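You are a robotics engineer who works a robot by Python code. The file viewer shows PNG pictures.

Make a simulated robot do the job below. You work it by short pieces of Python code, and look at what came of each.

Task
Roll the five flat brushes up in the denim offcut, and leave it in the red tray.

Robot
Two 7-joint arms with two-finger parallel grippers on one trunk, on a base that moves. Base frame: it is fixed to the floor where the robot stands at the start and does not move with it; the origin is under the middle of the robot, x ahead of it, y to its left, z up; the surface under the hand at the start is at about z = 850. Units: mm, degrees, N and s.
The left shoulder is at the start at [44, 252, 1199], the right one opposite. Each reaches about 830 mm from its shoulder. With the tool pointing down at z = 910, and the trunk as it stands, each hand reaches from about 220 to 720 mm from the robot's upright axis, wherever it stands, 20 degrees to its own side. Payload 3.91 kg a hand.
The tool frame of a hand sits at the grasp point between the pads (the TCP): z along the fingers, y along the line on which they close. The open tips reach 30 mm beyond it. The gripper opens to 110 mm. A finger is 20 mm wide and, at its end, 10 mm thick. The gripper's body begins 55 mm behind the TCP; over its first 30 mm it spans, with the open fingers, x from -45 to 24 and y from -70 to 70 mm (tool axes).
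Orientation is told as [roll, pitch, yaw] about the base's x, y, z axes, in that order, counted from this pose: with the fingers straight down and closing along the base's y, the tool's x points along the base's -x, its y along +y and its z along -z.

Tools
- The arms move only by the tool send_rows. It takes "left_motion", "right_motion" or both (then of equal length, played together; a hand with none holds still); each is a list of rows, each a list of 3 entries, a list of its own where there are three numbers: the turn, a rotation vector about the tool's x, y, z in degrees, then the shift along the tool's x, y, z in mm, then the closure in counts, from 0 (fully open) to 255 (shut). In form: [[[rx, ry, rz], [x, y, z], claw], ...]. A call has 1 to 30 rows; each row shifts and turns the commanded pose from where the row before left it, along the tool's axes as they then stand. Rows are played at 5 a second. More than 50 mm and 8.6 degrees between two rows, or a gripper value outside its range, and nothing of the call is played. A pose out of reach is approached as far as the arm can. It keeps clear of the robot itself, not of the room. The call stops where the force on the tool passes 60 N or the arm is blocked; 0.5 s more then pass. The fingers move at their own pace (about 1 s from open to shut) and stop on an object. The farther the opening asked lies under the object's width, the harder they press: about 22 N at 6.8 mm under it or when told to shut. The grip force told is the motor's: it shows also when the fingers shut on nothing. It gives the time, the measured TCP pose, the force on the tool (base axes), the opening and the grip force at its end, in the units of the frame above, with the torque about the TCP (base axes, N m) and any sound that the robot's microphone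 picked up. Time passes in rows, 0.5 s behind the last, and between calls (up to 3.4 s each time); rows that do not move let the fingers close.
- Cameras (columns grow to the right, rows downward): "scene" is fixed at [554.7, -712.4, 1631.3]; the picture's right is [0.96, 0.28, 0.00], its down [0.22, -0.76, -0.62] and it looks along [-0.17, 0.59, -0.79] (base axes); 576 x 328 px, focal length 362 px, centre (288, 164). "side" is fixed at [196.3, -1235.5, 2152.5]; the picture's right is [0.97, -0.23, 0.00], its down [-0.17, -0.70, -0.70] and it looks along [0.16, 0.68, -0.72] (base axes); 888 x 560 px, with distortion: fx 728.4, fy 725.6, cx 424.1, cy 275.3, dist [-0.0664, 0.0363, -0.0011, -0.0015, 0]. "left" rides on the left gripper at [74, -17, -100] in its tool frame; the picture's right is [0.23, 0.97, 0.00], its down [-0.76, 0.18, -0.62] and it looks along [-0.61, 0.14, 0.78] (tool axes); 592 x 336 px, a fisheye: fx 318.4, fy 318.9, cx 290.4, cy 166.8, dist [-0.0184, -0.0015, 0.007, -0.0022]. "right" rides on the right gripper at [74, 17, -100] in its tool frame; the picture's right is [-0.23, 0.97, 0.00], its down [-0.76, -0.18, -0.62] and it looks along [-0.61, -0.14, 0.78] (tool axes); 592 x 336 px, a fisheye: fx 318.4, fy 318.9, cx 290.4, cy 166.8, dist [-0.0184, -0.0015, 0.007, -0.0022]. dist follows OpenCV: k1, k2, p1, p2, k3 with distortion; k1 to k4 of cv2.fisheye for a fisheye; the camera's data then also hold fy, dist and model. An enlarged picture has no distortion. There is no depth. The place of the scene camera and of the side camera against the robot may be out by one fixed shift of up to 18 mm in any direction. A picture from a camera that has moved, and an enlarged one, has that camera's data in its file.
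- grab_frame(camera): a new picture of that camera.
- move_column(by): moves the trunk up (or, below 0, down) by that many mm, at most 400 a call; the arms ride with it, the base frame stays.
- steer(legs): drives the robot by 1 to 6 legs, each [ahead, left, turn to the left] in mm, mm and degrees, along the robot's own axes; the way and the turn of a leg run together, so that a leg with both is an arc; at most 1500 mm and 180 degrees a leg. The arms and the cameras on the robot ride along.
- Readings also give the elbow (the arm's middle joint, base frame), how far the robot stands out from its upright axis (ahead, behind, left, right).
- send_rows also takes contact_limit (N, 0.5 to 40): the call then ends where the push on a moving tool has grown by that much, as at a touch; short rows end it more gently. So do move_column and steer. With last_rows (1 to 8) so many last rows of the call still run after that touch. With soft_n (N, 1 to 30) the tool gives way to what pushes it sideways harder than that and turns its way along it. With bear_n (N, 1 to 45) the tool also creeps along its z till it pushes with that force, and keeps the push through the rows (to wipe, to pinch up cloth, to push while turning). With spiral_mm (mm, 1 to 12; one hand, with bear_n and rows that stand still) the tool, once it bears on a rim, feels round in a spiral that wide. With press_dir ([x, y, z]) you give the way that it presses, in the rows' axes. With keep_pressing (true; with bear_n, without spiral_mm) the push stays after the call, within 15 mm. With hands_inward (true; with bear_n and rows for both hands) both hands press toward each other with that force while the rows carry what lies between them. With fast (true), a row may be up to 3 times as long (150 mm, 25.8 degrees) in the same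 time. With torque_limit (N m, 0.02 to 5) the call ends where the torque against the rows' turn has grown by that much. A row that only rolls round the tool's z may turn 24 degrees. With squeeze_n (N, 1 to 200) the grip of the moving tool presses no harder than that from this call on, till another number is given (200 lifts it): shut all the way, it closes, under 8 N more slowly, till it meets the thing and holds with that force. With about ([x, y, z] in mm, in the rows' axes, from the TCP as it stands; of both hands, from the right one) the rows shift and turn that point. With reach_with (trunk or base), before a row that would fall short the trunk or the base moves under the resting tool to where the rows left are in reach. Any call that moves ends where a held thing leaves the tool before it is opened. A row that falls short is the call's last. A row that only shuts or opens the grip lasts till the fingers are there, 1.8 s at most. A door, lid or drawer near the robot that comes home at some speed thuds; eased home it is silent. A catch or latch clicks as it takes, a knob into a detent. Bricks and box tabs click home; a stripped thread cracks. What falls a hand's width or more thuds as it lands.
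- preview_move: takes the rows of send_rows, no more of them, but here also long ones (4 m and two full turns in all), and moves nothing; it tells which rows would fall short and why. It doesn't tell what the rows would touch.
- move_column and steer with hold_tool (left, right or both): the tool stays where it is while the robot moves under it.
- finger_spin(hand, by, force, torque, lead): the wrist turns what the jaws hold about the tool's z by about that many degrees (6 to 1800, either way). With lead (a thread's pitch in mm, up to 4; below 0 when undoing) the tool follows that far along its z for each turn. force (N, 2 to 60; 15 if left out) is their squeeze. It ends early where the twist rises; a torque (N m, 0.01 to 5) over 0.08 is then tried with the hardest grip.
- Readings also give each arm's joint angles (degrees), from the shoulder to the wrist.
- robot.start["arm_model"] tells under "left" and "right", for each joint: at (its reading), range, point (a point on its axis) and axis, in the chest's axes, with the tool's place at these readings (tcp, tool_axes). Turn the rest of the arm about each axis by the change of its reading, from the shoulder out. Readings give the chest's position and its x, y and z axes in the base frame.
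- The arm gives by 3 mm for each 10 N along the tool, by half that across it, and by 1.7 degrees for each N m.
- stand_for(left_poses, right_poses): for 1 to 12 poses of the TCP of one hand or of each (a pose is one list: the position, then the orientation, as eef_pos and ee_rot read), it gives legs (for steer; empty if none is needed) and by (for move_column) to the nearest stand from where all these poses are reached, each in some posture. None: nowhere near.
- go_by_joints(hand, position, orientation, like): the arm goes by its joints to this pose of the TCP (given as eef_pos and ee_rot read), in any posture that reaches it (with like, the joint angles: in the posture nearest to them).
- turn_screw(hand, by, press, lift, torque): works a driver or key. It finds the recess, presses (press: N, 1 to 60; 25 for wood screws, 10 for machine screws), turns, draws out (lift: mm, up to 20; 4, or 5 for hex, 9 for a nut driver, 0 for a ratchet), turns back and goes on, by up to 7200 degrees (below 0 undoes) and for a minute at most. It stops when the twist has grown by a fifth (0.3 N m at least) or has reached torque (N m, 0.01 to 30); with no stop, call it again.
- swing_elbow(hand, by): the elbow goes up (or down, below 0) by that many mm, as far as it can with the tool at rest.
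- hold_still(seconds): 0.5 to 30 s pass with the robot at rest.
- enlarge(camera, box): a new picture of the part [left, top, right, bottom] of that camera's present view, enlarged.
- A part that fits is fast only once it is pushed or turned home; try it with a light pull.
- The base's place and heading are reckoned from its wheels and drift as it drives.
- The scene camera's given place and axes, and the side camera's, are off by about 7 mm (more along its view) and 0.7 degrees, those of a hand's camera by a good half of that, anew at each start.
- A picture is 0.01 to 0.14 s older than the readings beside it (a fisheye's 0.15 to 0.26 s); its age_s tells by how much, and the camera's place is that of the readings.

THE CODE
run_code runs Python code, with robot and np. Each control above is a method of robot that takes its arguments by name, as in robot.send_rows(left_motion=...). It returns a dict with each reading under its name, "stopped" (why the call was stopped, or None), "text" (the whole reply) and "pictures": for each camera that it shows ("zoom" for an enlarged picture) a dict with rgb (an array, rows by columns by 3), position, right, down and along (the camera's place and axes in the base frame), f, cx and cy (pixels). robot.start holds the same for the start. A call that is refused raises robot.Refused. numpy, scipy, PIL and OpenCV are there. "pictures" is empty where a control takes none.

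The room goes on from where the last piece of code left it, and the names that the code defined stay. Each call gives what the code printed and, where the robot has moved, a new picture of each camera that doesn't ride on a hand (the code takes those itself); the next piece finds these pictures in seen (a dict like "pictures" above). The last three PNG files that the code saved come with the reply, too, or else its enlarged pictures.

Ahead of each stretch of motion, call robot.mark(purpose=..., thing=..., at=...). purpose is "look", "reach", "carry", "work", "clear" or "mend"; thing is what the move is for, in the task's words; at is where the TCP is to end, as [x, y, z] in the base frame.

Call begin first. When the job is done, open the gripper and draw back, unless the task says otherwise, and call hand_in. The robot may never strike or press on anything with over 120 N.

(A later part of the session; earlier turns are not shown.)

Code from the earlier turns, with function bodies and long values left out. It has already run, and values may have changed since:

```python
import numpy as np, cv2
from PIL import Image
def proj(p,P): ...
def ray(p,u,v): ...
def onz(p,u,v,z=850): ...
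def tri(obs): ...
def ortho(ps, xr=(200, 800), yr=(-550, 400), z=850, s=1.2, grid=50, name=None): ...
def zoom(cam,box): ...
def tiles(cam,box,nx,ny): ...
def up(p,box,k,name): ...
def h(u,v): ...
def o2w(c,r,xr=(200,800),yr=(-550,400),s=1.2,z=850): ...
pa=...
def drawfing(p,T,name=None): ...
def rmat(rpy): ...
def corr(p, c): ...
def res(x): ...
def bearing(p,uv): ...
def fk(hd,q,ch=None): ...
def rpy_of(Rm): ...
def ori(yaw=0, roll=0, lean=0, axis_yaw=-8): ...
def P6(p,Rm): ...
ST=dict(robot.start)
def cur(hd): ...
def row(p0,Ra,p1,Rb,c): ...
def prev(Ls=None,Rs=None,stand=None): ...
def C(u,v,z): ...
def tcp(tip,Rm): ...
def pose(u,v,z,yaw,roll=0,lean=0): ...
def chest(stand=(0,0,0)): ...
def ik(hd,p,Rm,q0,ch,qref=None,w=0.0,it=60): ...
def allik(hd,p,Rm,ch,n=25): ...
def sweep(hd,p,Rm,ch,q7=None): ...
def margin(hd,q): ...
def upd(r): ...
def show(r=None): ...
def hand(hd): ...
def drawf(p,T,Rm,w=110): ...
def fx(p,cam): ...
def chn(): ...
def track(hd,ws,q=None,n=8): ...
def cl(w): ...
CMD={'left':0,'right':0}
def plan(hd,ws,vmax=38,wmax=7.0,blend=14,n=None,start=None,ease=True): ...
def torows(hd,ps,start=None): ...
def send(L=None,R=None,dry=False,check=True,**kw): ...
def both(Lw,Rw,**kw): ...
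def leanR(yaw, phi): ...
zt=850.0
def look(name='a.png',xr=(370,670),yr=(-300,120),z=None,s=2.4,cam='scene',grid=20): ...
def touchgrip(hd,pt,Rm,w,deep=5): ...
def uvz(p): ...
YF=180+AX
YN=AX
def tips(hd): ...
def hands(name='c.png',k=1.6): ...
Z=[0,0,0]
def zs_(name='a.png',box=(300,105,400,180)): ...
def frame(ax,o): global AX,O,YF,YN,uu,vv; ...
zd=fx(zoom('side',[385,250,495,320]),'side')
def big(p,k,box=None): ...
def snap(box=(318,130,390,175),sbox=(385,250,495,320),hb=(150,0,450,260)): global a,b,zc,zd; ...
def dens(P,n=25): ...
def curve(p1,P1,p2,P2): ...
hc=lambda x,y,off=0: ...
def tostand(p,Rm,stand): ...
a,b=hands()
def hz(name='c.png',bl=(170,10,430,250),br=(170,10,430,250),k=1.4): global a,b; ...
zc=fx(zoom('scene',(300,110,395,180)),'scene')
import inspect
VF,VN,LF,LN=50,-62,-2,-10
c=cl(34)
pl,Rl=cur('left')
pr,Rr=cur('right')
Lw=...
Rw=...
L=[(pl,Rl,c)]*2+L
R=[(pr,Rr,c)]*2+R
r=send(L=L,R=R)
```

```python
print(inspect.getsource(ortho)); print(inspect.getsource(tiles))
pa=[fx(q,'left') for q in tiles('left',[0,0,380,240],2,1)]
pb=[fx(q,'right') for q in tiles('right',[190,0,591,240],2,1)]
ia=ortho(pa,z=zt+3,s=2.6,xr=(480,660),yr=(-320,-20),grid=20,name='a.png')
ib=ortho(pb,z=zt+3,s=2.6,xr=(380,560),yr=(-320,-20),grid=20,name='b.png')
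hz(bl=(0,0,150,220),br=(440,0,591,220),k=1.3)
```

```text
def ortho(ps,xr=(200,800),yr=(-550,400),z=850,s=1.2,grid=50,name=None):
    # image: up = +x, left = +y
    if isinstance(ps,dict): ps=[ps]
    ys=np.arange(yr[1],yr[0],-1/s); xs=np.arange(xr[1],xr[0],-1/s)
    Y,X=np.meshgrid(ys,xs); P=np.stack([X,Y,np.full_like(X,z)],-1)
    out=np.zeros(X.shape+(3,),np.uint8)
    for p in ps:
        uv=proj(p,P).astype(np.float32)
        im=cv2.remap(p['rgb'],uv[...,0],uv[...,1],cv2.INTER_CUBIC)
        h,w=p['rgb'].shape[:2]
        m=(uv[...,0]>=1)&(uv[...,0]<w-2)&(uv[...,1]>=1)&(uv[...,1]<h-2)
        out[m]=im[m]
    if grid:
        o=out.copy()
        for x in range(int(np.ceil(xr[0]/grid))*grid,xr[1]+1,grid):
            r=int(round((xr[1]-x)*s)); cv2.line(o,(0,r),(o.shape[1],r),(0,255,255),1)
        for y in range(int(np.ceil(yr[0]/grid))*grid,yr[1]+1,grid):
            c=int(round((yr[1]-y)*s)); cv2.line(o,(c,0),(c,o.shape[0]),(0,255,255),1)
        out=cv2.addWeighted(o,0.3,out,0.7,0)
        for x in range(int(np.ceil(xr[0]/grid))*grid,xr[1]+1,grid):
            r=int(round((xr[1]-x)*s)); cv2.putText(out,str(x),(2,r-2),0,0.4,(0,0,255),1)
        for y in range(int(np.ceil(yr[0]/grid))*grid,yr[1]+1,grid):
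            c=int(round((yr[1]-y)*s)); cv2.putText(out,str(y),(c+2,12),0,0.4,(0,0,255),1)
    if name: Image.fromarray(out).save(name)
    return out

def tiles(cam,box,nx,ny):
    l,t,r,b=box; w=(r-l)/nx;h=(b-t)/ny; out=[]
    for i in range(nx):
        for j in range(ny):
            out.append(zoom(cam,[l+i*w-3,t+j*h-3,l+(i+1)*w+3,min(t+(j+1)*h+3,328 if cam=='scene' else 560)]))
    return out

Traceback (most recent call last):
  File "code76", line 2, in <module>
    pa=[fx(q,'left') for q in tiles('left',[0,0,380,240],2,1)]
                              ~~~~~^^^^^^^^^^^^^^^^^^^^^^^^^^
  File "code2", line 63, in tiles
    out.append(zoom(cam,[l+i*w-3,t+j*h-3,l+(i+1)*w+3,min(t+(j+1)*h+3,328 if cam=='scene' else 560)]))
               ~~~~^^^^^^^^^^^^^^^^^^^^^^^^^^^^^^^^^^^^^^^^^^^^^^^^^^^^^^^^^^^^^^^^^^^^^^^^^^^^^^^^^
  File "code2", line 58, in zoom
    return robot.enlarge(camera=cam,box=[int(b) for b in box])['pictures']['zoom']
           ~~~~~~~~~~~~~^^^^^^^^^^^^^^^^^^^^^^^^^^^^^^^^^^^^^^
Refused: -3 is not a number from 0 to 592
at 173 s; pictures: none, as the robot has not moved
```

```python
pa=[fx(q,'left') for q in tiles('left',[3,3,380,240],2,1)]
pb=[fx(q,'right') for q in tiles('right',[190,3,588,240],2,1)]
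ia=ortho(pa,z=zt+3,s=2.6,xr=(480,660),yr=(-320,-20),grid=20)
ib=ortho(pb,z=zt+3,s=2.6,xr=(380,560),yr=(-320,-20),grid=20)
Image.fromarray(np.vstack([ia,ib])).save('a.png')
hz(bl=(0,0,150,220),br=(440,0,591,220),k=1.3)
```

```text
at 173 s; pictures: a.png, c.png
```

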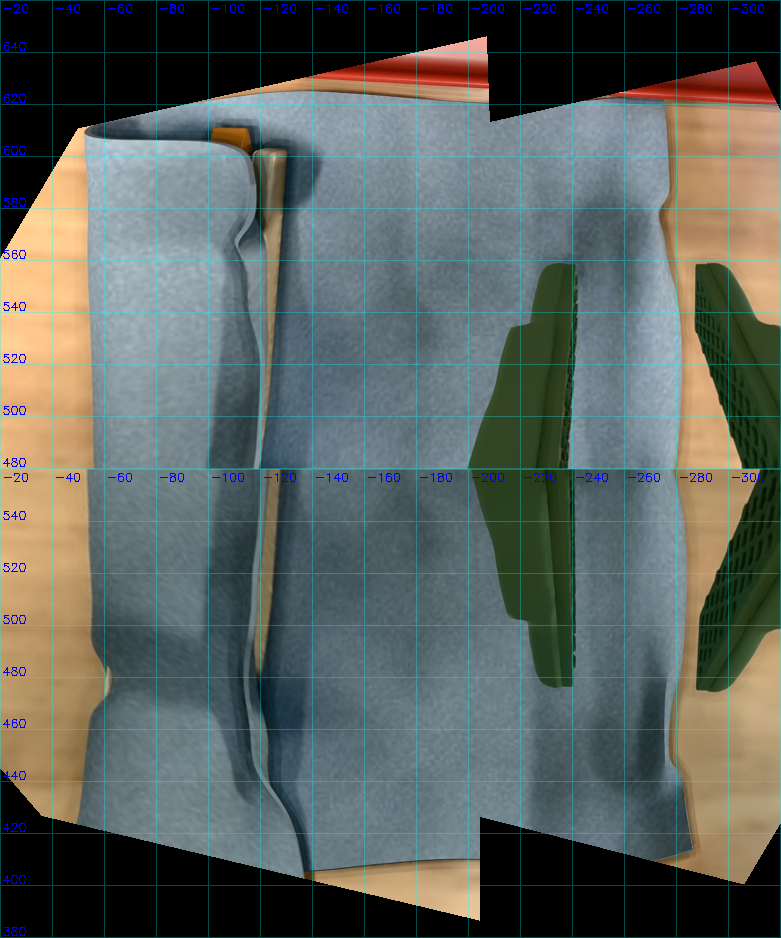

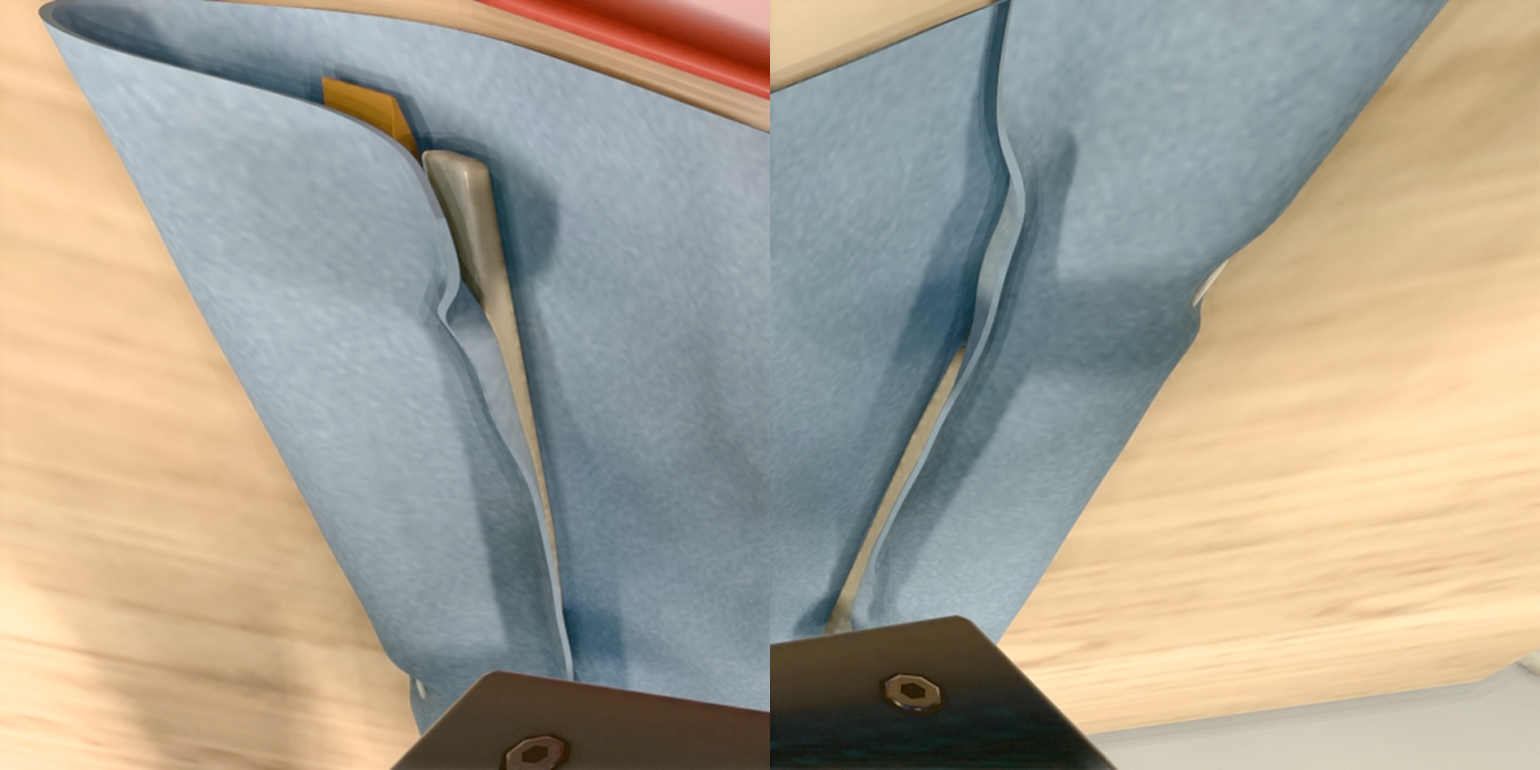

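```python
c=cl(34)
Lw=[(*pose(292,VF,20,YF,1.5,LF),c),(*pose(292,VF,4,YF,1.5,LF),c)]
Rw=[(*pose(291,VN,20,YN,2,LN),c),(*pose(291,VN,4,YN,2,LN),c)]
L,R=both(Lw,Rw,vmax=14,blend=5)
robot.mark(purpose='reach',thing='denim offcut',at=[float(x) for x in Rw[-1][0]])
r=send(L=L,R=R); show(r); print(tips('left'),tips('right'))
r=upd(robot.send_rows(left_motion=[[Z,Z,c]]*4,right_motion=[[Z,Z,c]]*4,bear_n=4)); show(r); print(tips('left'),tips('right'))
hz()
```

```text
stopped: None
left pos [564.7, -269.2, 883.5] rot [-1.5, 2.3, 179.4] F [-0.3, -0.9, 0.1] w 34.4 g 0.0 
    q [121.8, -13.3, -97.6, 52.5, -86.5, 85.1, 65.0] elbow [400.8, -8.4, 1099.2]
right pos [449.8, -271.8, 884.0] rot [1.7, -9.7, -0.8] F [0.2, 0.2, 0.1] w 34.5 g 0.0 
    q [121.7, 36.7, -95.9, 123.6, 78.5, -83.2, 88.7] elbow [375.7, -583.1, 1099.1]
base [14.7, -155.6, 0.0] chest [68.7, -155.6, 1102.8] t 174.3
[290.   48.4   3.5] [293.5 -62.6   4.4]
stopped: None
left pos [565.3, -269.0, 881.1] rot [-1.5, 2.3, 179.4] F [0.0, 0.3, 4.7] w 34.4 g 0.1 
    q [121.6, -13.4, -97.7, 52.3, -86.7, 84.9, 64.9] elbow [402.3, -7.3, 1095.6]
right pos [449.6, -272.8, 881.4] rot [1.7, -9.8, -0.8] F [0.5, -0.8, 4.6] w 34.5 g 0.0 
    q [121.4, 36.6, -96.0, 123.5, 78.1, -82.9, 88.6] elbow [371.6, -581.5, 1095.9]
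base [14.8, -155.6, 0.0] chest [68.3, -155.6, 1102.8] t 175.7
[289.8  49.    1.1] [294.5 -62.7   1.9]
at 176 s; pictures: scene, side, c.png
```

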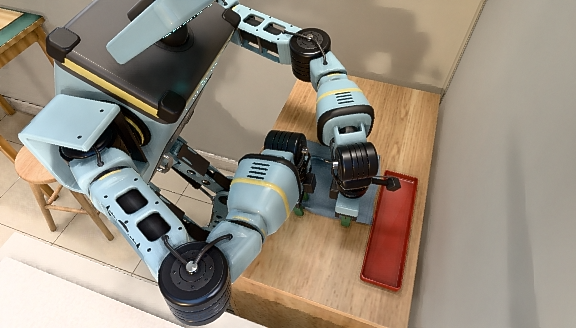

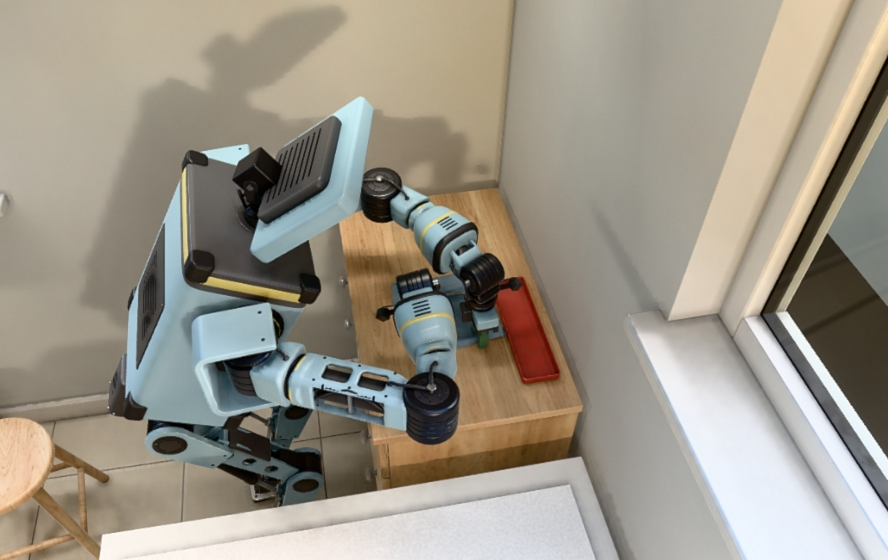

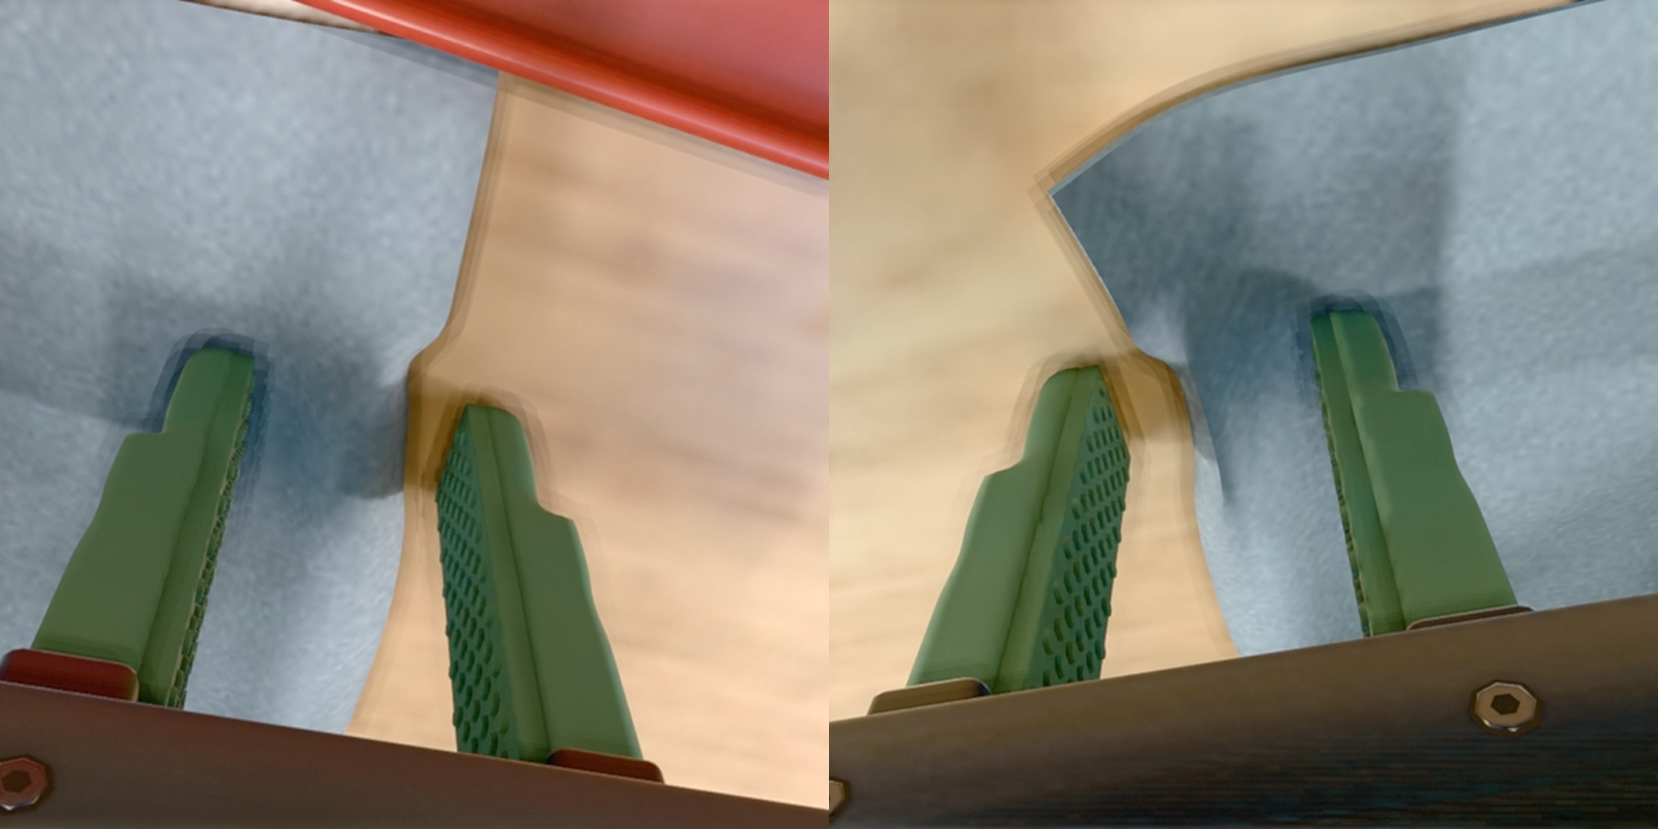

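```python
robot.mark(purpose='work',thing='denim offcut',at=[float(x) for x in ST['right_eef_pos']])
rows=[[Z,Z,cl(16)],[Z,Z,255],[Z,Z,255]]
r=upd(robot.send_rows(left_motion=rows,right_motion=rows,bear_n=4)); CMD['left']=CMD['right']=255; show(r); print(tips('left'),tips('right'))
pa=[fx(q,'left') for q in tiles('left',[3,3,380,240],2,1)]
pb=[fx(q,'right') for q in tiles('right',[190,3,588,240],2,1)]
ia=ortho(pa,z=zt+3,s=2.6,xr=(480,660),yr=(-320,-20),grid=20)
ib=ortho(pb,z=zt+3,s=2.6,xr=(380,560),yr=(-320,-20),grid=20)
Image.fromarray(np.vstack([ia,ib])).save('a.png')
hz()
```

```text
stopped: None
left pos [565.0, -268.9, 881.5] rot [-1.9, 2.3, 179.4] F [-1.0, 1.1, 3.9] w 6.8 g 11.5 
    q [121.7, -13.7, -97.9, 52.1, -86.7, 85.2, 64.9] elbow [401.6, -9.7, 1099.5]
right pos [449.9, -271.1, 882.1] rot [2.0, -10.0, -0.8] F [-0.2, -0.7, 4.3] w 2.8 g 22.4 
    q [121.4, 36.7, -95.9, 123.5, 78.0, -82.8, 88.6] elbow [371.0, -579.8, 1096.2]
base [14.7, -155.6, 0.0] chest [68.2, -155.4, 1102.8] t 181.7
[289.5  48.7   1.5] [292.7 -62.3   2.6]
at 182 s; pictures: scene, side, a.png, c.png
```

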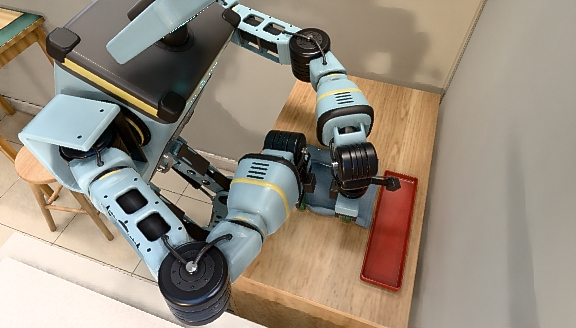

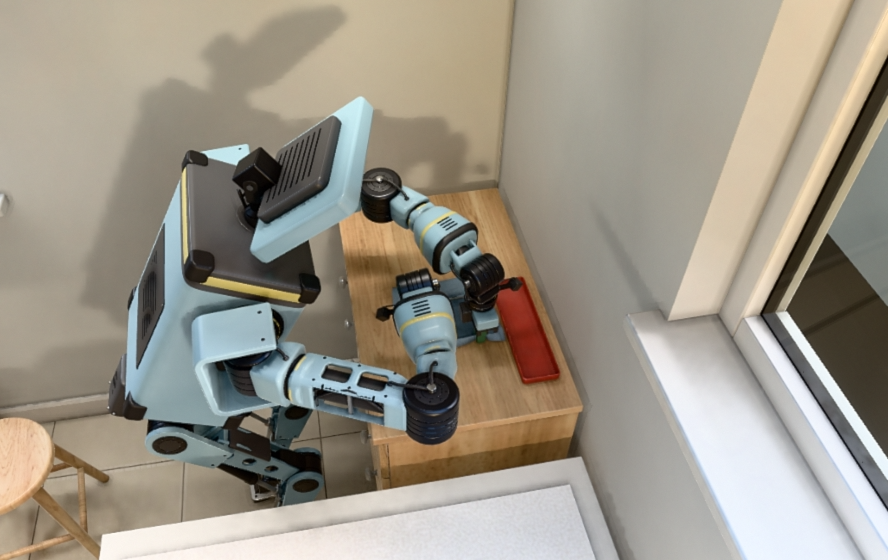

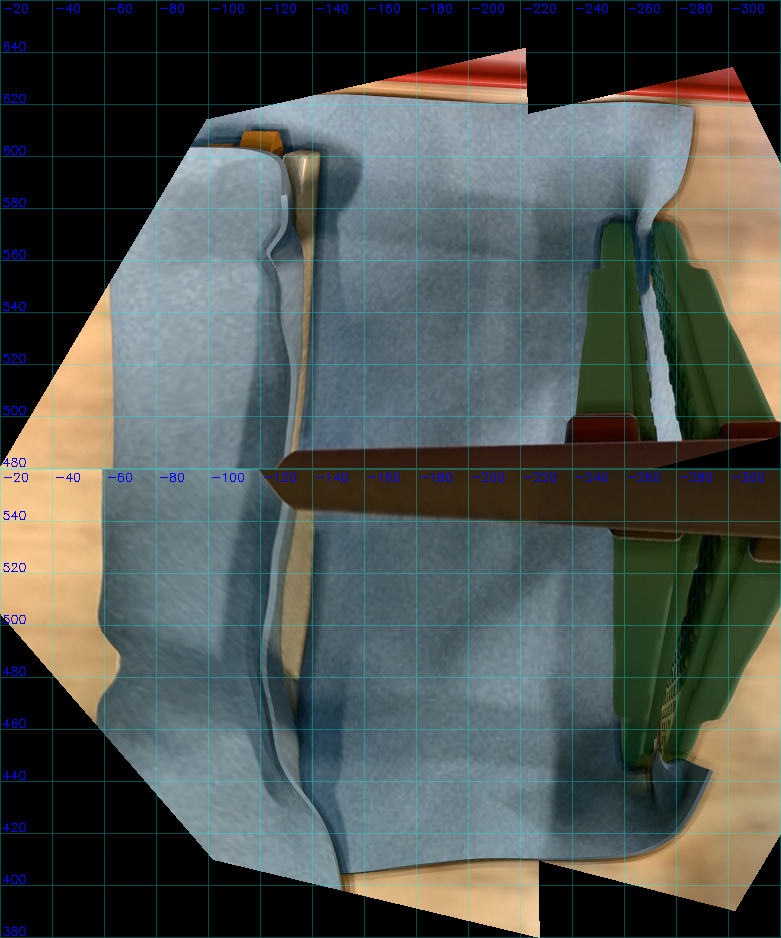

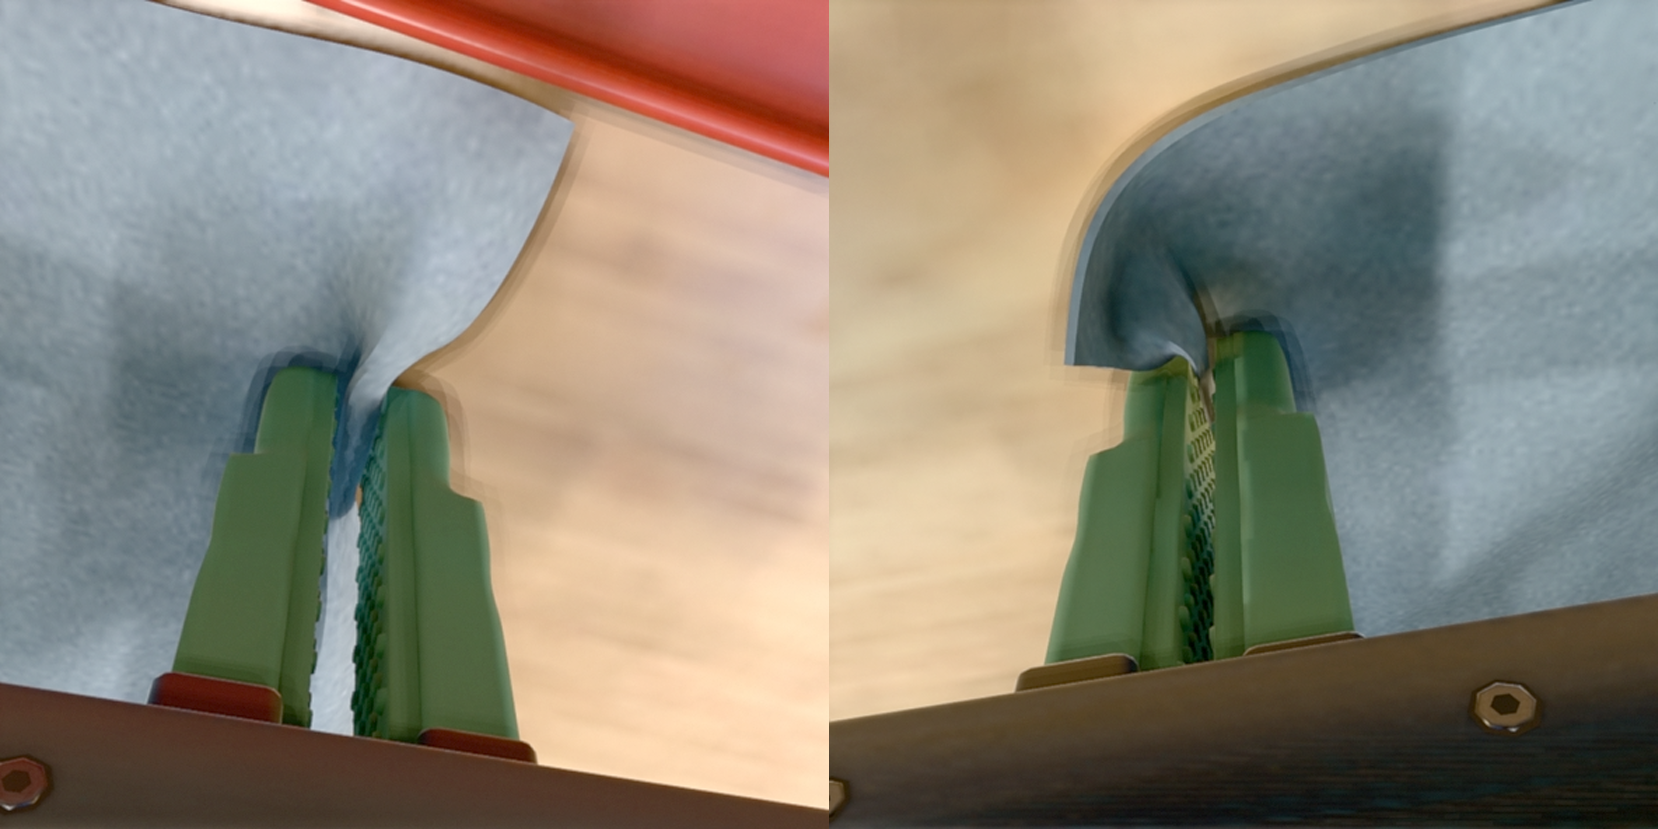

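```python
def arc(cu,cz,rad,deg): return cu+rad*np.cos(np.radians(deg)), cz+rad*np.sin(np.radians(deg))
Lw=[];Rw=[]
for deg,dr,ro,lf,ln in [(10,-3,1.5,-2,-10),(25,-7,1.5,-1,-9),(45,-10,2,0,-8),(65,-11,2,1,-7),(85,-11,2,2,-6)]:
    u,z=arc(163,2,126.5+dr,deg); Lw.append((*pose(u,49,z,YF,ro,lf),255))
    u,z=arc(158,2,134+dr*1.25,deg); Rw.append((*pose(u,-62,z,YN,ro,ln),255))
L,R=both(Lw,Rw,vmax=20,blend=8)
send(L=L,R=R,dry=True)
robot.mark(purpose='work',thing='denim offcut',at=[float(x) for x in Rw[-1][0]])
r=send(L=L,R=R); show(r); print(tips('left'),tips('right'))
snap(box=(300,125,400,215),sbox=(385,240,515,340),hb=(60,0,530,300))
hz(bl=(100,0,480,280),br=(100,0,480,280),k=1.4)
```

```text
11 rows: every row is in reach
stopped: None
left pos [570.1, -151.9, 995.9] rot [-1.7, -2.0, 179.9] F [-0.5, 0.2, -0.7] w 6.6 g 11.7 
    q [131.1, 6.2, -90.8, 69.8, -78.9, 96.5, 63.7] elbow [415.2, 105.6, 1159.6]
right pos [453.8, -146.2, 1000.6] rot [1.6, -5.7, -0.7] F [0.6, 0.5, -0.3] w 2.7 g 22.2 
    q [131.0, 14.1, -85.4, 104.0, 96.2, -92.9, 91.2] elbow [409.5, -457.6, 1161.6]
base [14.7, -155.6, 0.0] chest [69.6, -155.7, 1103.7] t 184.6
[172.6  50.6 115.9] [167.9 -61.7 120.8]
at 187 s; pictures: scene, side, a.png, b.png, c.png
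```

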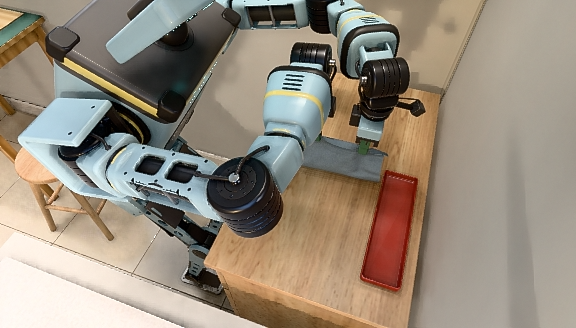

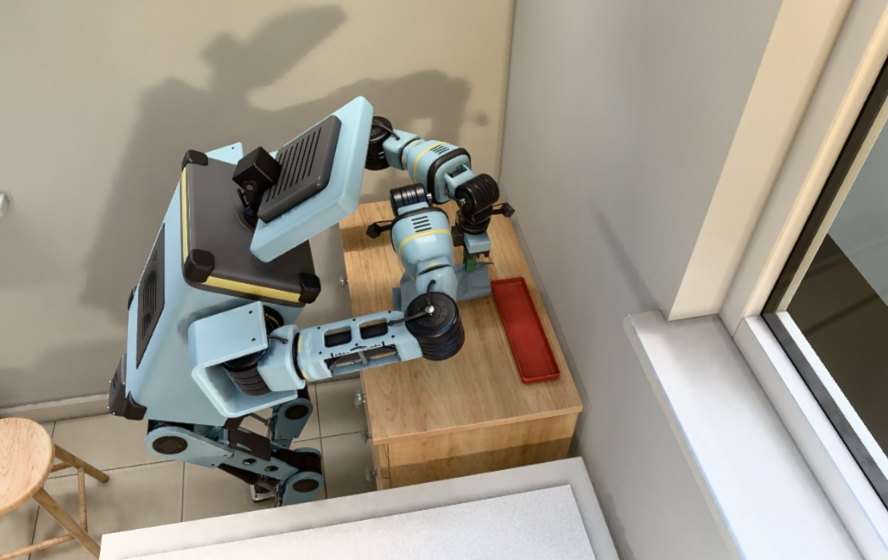

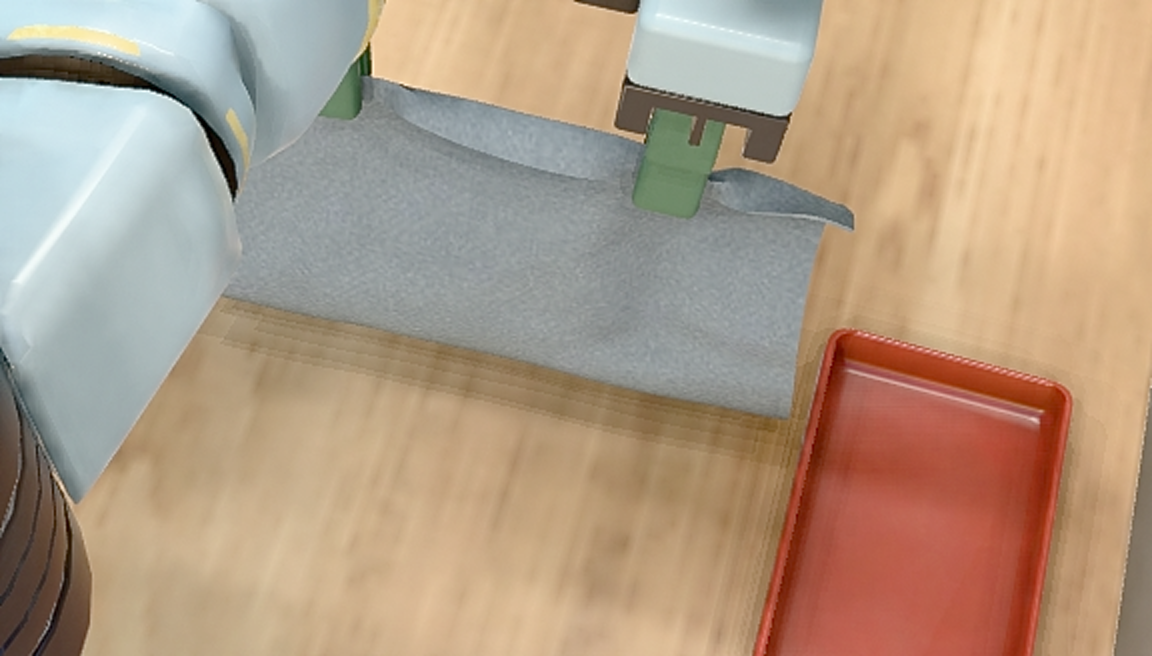

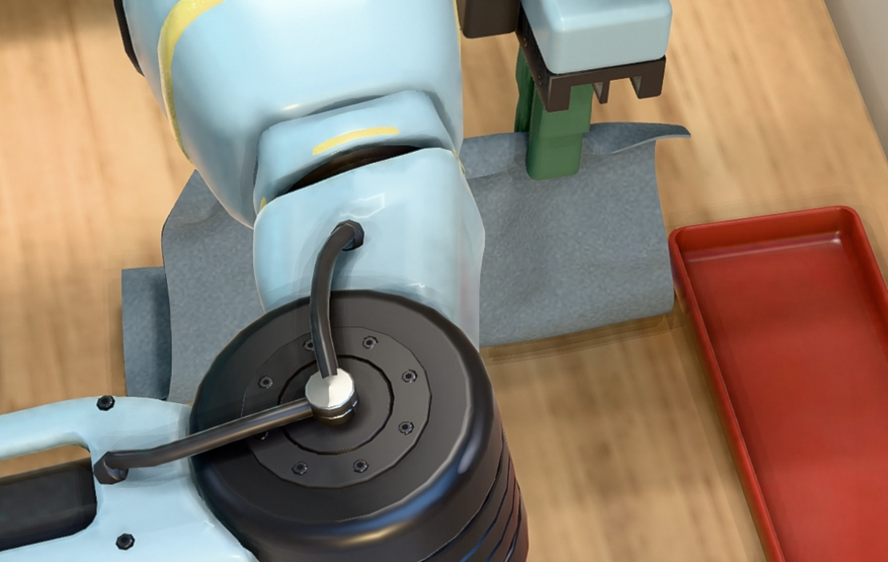

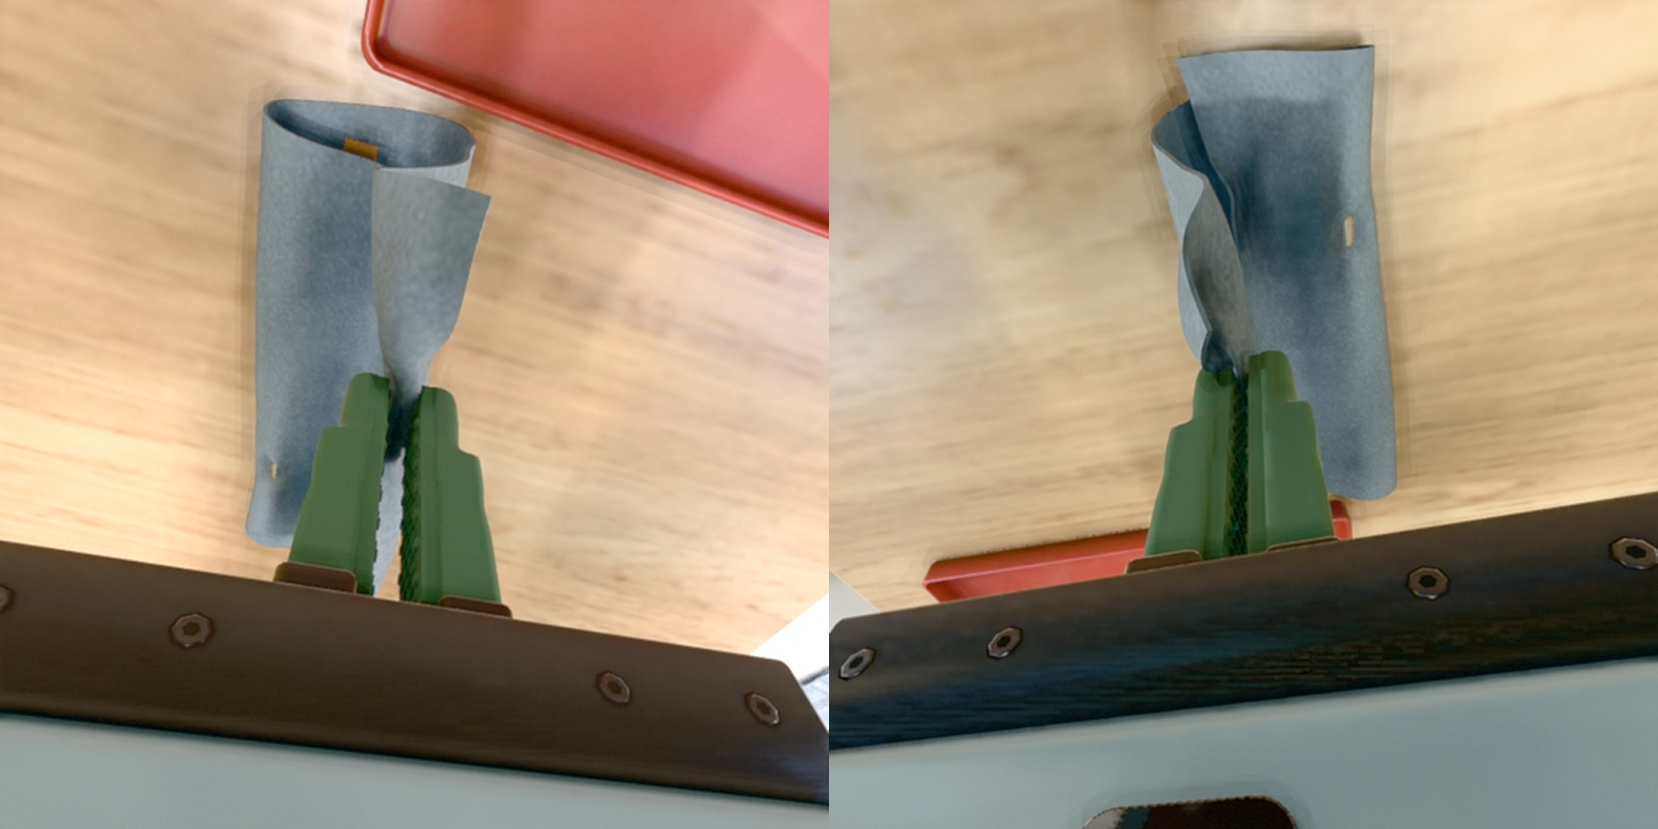

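```python
Lw=[(*pose(u,49,z,YF,ro,lf),255) for u,z,ro,lf in [(128,112,2,3),(90,90,1,3),(66,56,0,3),(55,30,0,3),(48,16,0,3)]]
Rw=[(*pose(u,-62,z,YN,ro,ln),255) for u,z,ro,ln in [(121,117,2,-6),(82,94,3,-6),(56,58,3,-6),(45,31,3,-6),(39,16,3,-6)]]
L,R=both(Lw,Rw,vmax=20,blend=8)
send(L=L,R=R,dry=True)
track('left',Lw);track('right',Rw)
```

```text
11 rows: every row is in reach
   [ 569.4 -107.5  991.9] err 0.0 [130.9  13.2 -91.   75.5 -78.5  97.2  62.2] elbow [ 411.6  143.6 1154.9]
   [569.8 -69.  970. ] err 0.0 [128.9  19.9 -91.7  81.2 -79.9  94.9  60.9] elbow [ 405.8  182.2 1142. ]
   [570.  -44.4 936. ] err 0.0 [125.8  24.3 -93.   84.6 -82.2  91.4  59.6] elbow [ 400.5  206.7 1123.7]
   [570.1 -33.4 910. ] err 0.0 [123.7  26.  -94.2  85.7 -84.   89.1  58.9] elbow [ 398.1  215.7 1110.9]
   [570.1 -26.4 896. ] err 0.0 [122.5  26.9 -94.9  86.2 -85.   87.9  58.4] elbow [ 396.4  220.9 1104.1]
   [453.8 -99.5 996.8] err 0.0 [131.    6.1 -85.8  97.2  95.4 -92.1  92.2] elbow [ 415.  -412.8 1159.1]
   [454.1 -61.  973.8] err 0.0 [129.    0.2 -87.6  91.9  92.8 -89.4  92.7] elbow [ 416.  -378.4 1146.4]
   [454.4 -35.  937.8] err 0.0 [126.   -4.2 -90.5  87.8  89.8 -86.6  92.9] elbow [ 415.3 -352.8 1127.3]
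   [454.5 -24.  910.8] err 0.0 [123.7  -6.2 -92.7  85.7  87.6 -84.5  92.9] elbow [ 414.3 -341.4 1112.7]
   [454.5 -18.  895.8] err 0.0 [122.4  -7.3 -93.9  84.4  86.5 -83.3  92.9] elbow [ 413.3 -335.  1104.4]
at 187 s; pictures: scene, side
```

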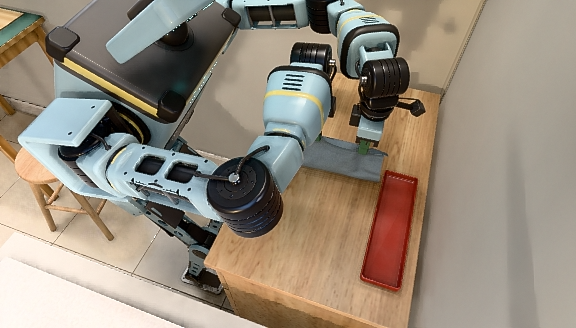

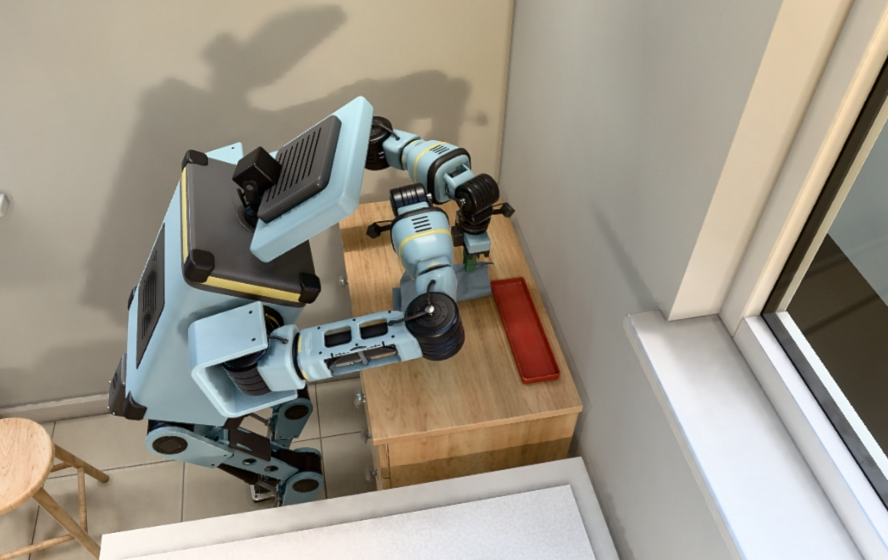

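```python
robot.mark(purpose='work',thing='denim offcut',at=[float(x) for x in Rw[-1][0]])
r=send(L=L,R=R); show(r); print(tips('left'),tips('right'))
snap(box=(300,120,400,195),sbox=(385,235,505,320),hb=(60,0,530,300))
hz(bl=(200,0,540,280),br=(50,0,390,280),k=1.4)
```

```text
stopped: None
left pos [568.1, -27.8, 893.7] rot [-0.1, -3.0, 179.4] F [0.3, -0.8, 0.8] w 6.6 g 10.7 
    q [122.0, 26.8, -94.7, 86.2, -85.6, 87.9, 58.5] elbow [396.5, 221.2, 1105.6]
right pos [455.1, -20.1, 894.3] rot [3.1, -6.2, -0.9] F [0.8, 0.5, -0.2] w 2.7 g 21.2 
    q [122.9, -7.0, -95.0, 84.7, 86.9, -82.2, 93.0] elbow [414.1, -338.1, 1109.0]
base [14.7, -155.6, 0.0] chest [69.5, -155.7, 1103.9] t 189.5
[49.3 47.  13.7] [ 41.1 -61.3  14.5]
at 190 s; pictures: scene, side, a.png, b.png, c.png
```

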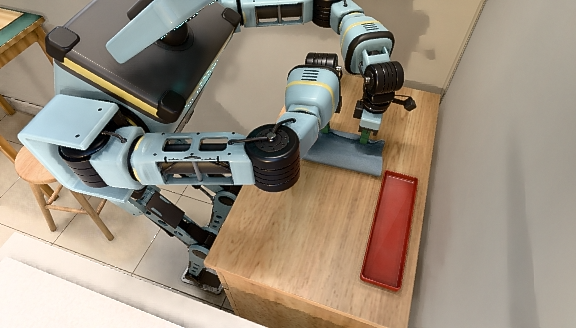

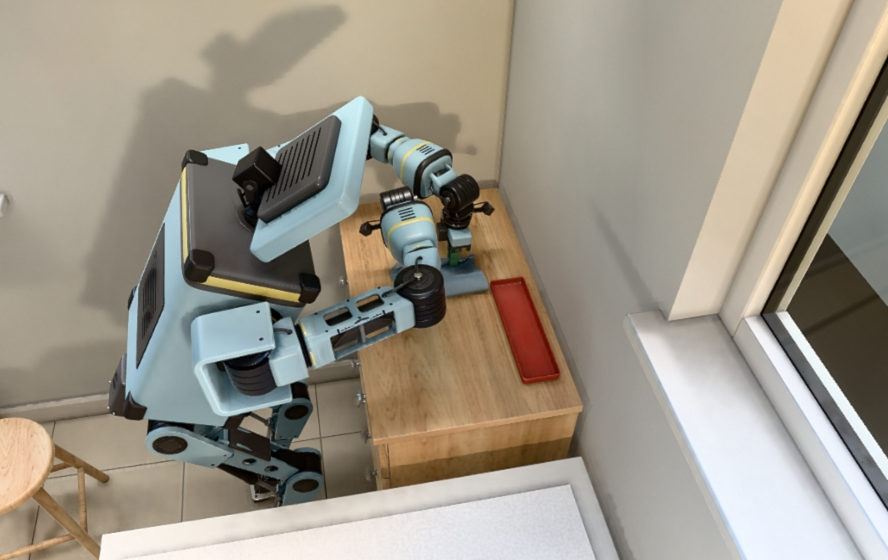

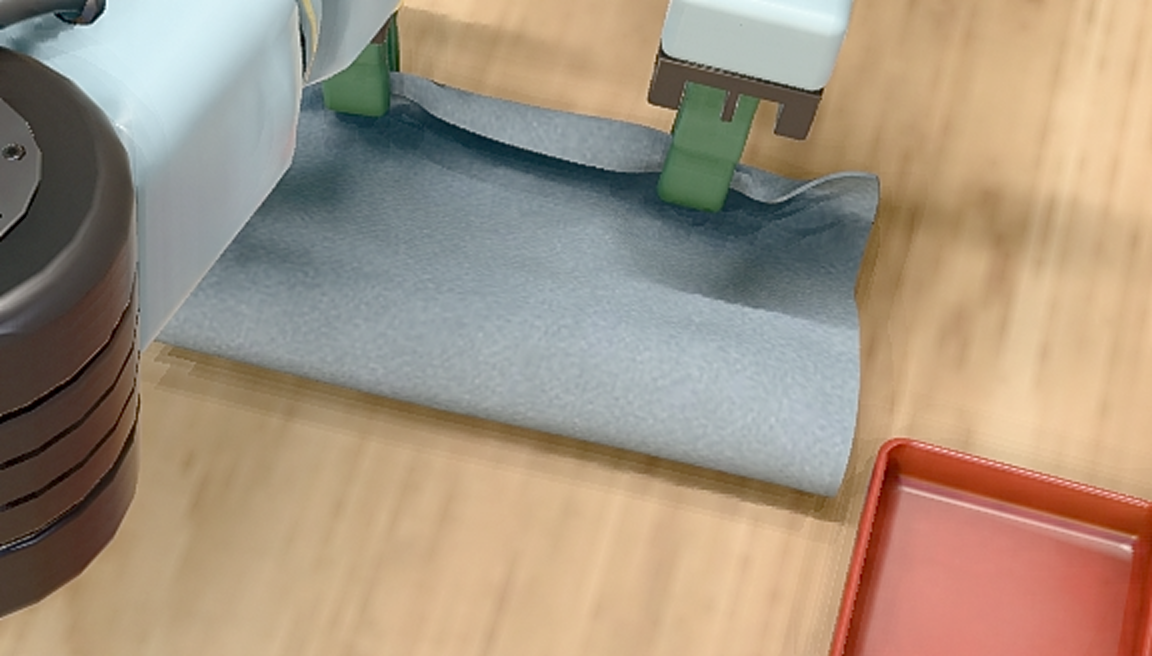

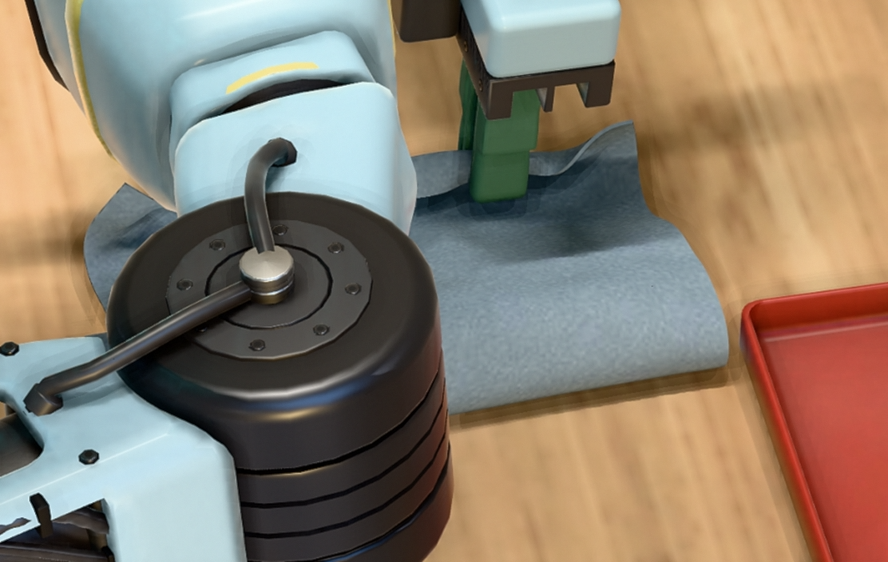

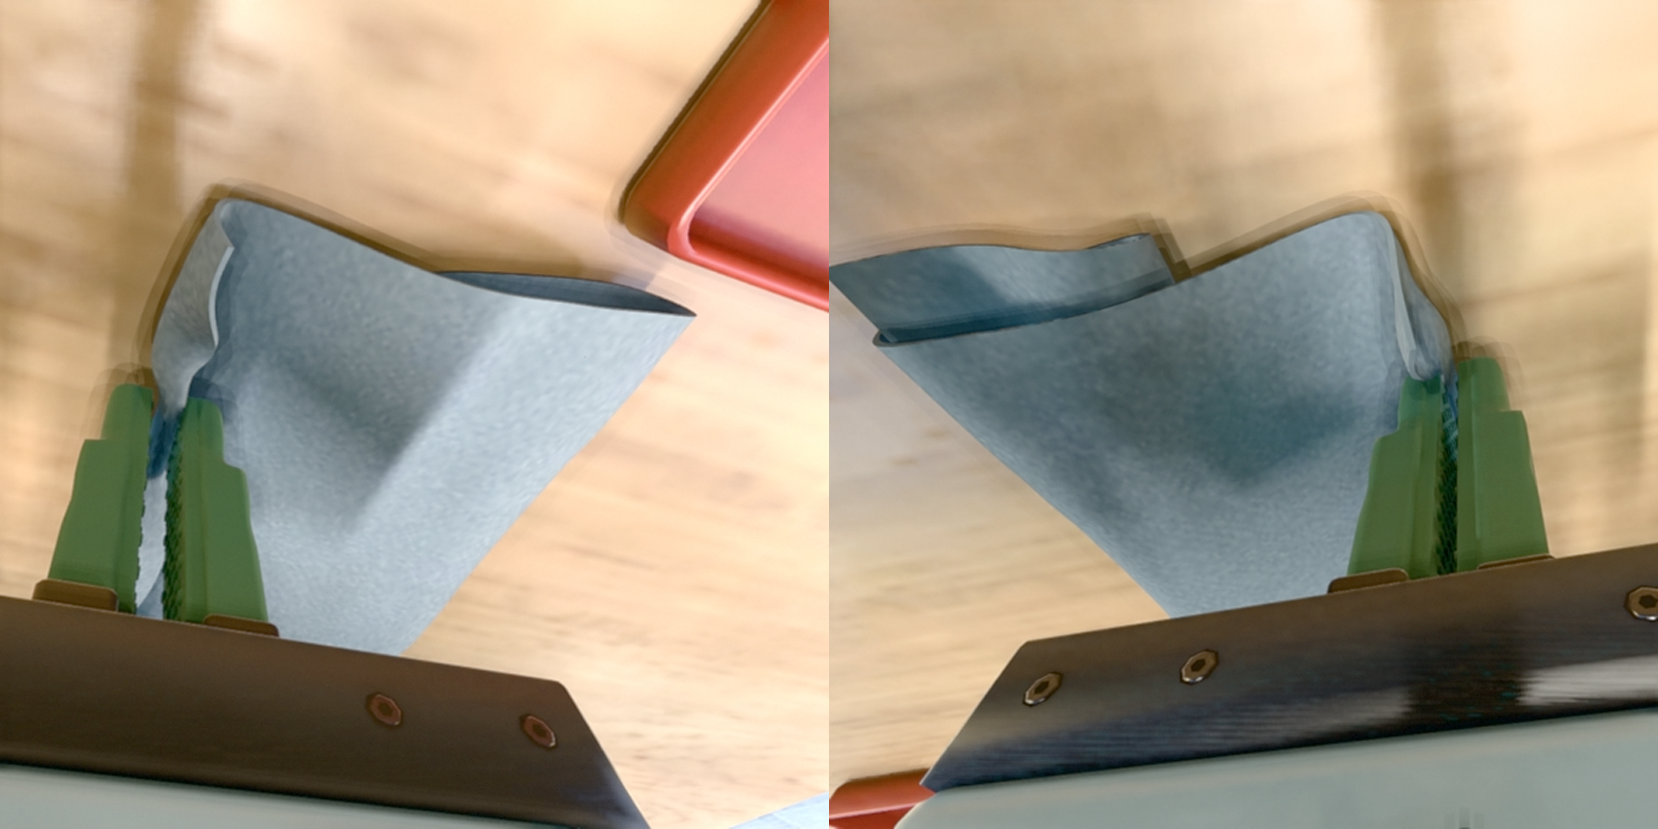

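```python
i1=look('a.png',xr=(380,680),yr=(-170,20),s=3.2,z=zt+12)
i2=look('b.png',xr=(380,680),yr=(-170,20),s=3.2,z=zt+12,cam='side')
ia=ortho([a],z=zt+12,s=3.2,xr=(380,680),yr=(-170,20),grid=20)
ib=ortho([b],z=zt+12,s=3.2,xr=(380,680),yr=(-170,20),grid=20)
Image.fromarray(np.hstack([i1,i2])).save('a.png')
Image.fromarray(np.hstack([ia,ib])).save('b.png')
print(a['position'],b['position'],a['rgb'].shape,zc['rgb'].shape,zd['rgb'].shape)
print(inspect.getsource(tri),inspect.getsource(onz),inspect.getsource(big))
```

```text
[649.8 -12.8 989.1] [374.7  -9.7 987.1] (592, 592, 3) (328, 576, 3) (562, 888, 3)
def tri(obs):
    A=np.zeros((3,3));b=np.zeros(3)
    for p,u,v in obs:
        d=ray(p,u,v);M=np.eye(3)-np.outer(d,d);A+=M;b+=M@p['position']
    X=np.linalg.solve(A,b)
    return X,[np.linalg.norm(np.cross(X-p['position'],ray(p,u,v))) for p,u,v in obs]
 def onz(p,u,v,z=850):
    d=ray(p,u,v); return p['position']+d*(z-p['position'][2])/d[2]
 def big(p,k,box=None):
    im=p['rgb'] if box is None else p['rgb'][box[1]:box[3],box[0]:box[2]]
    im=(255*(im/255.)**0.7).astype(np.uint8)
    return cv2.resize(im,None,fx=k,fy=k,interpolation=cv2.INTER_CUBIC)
at 190 s; pictures: a.png, b.png
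```

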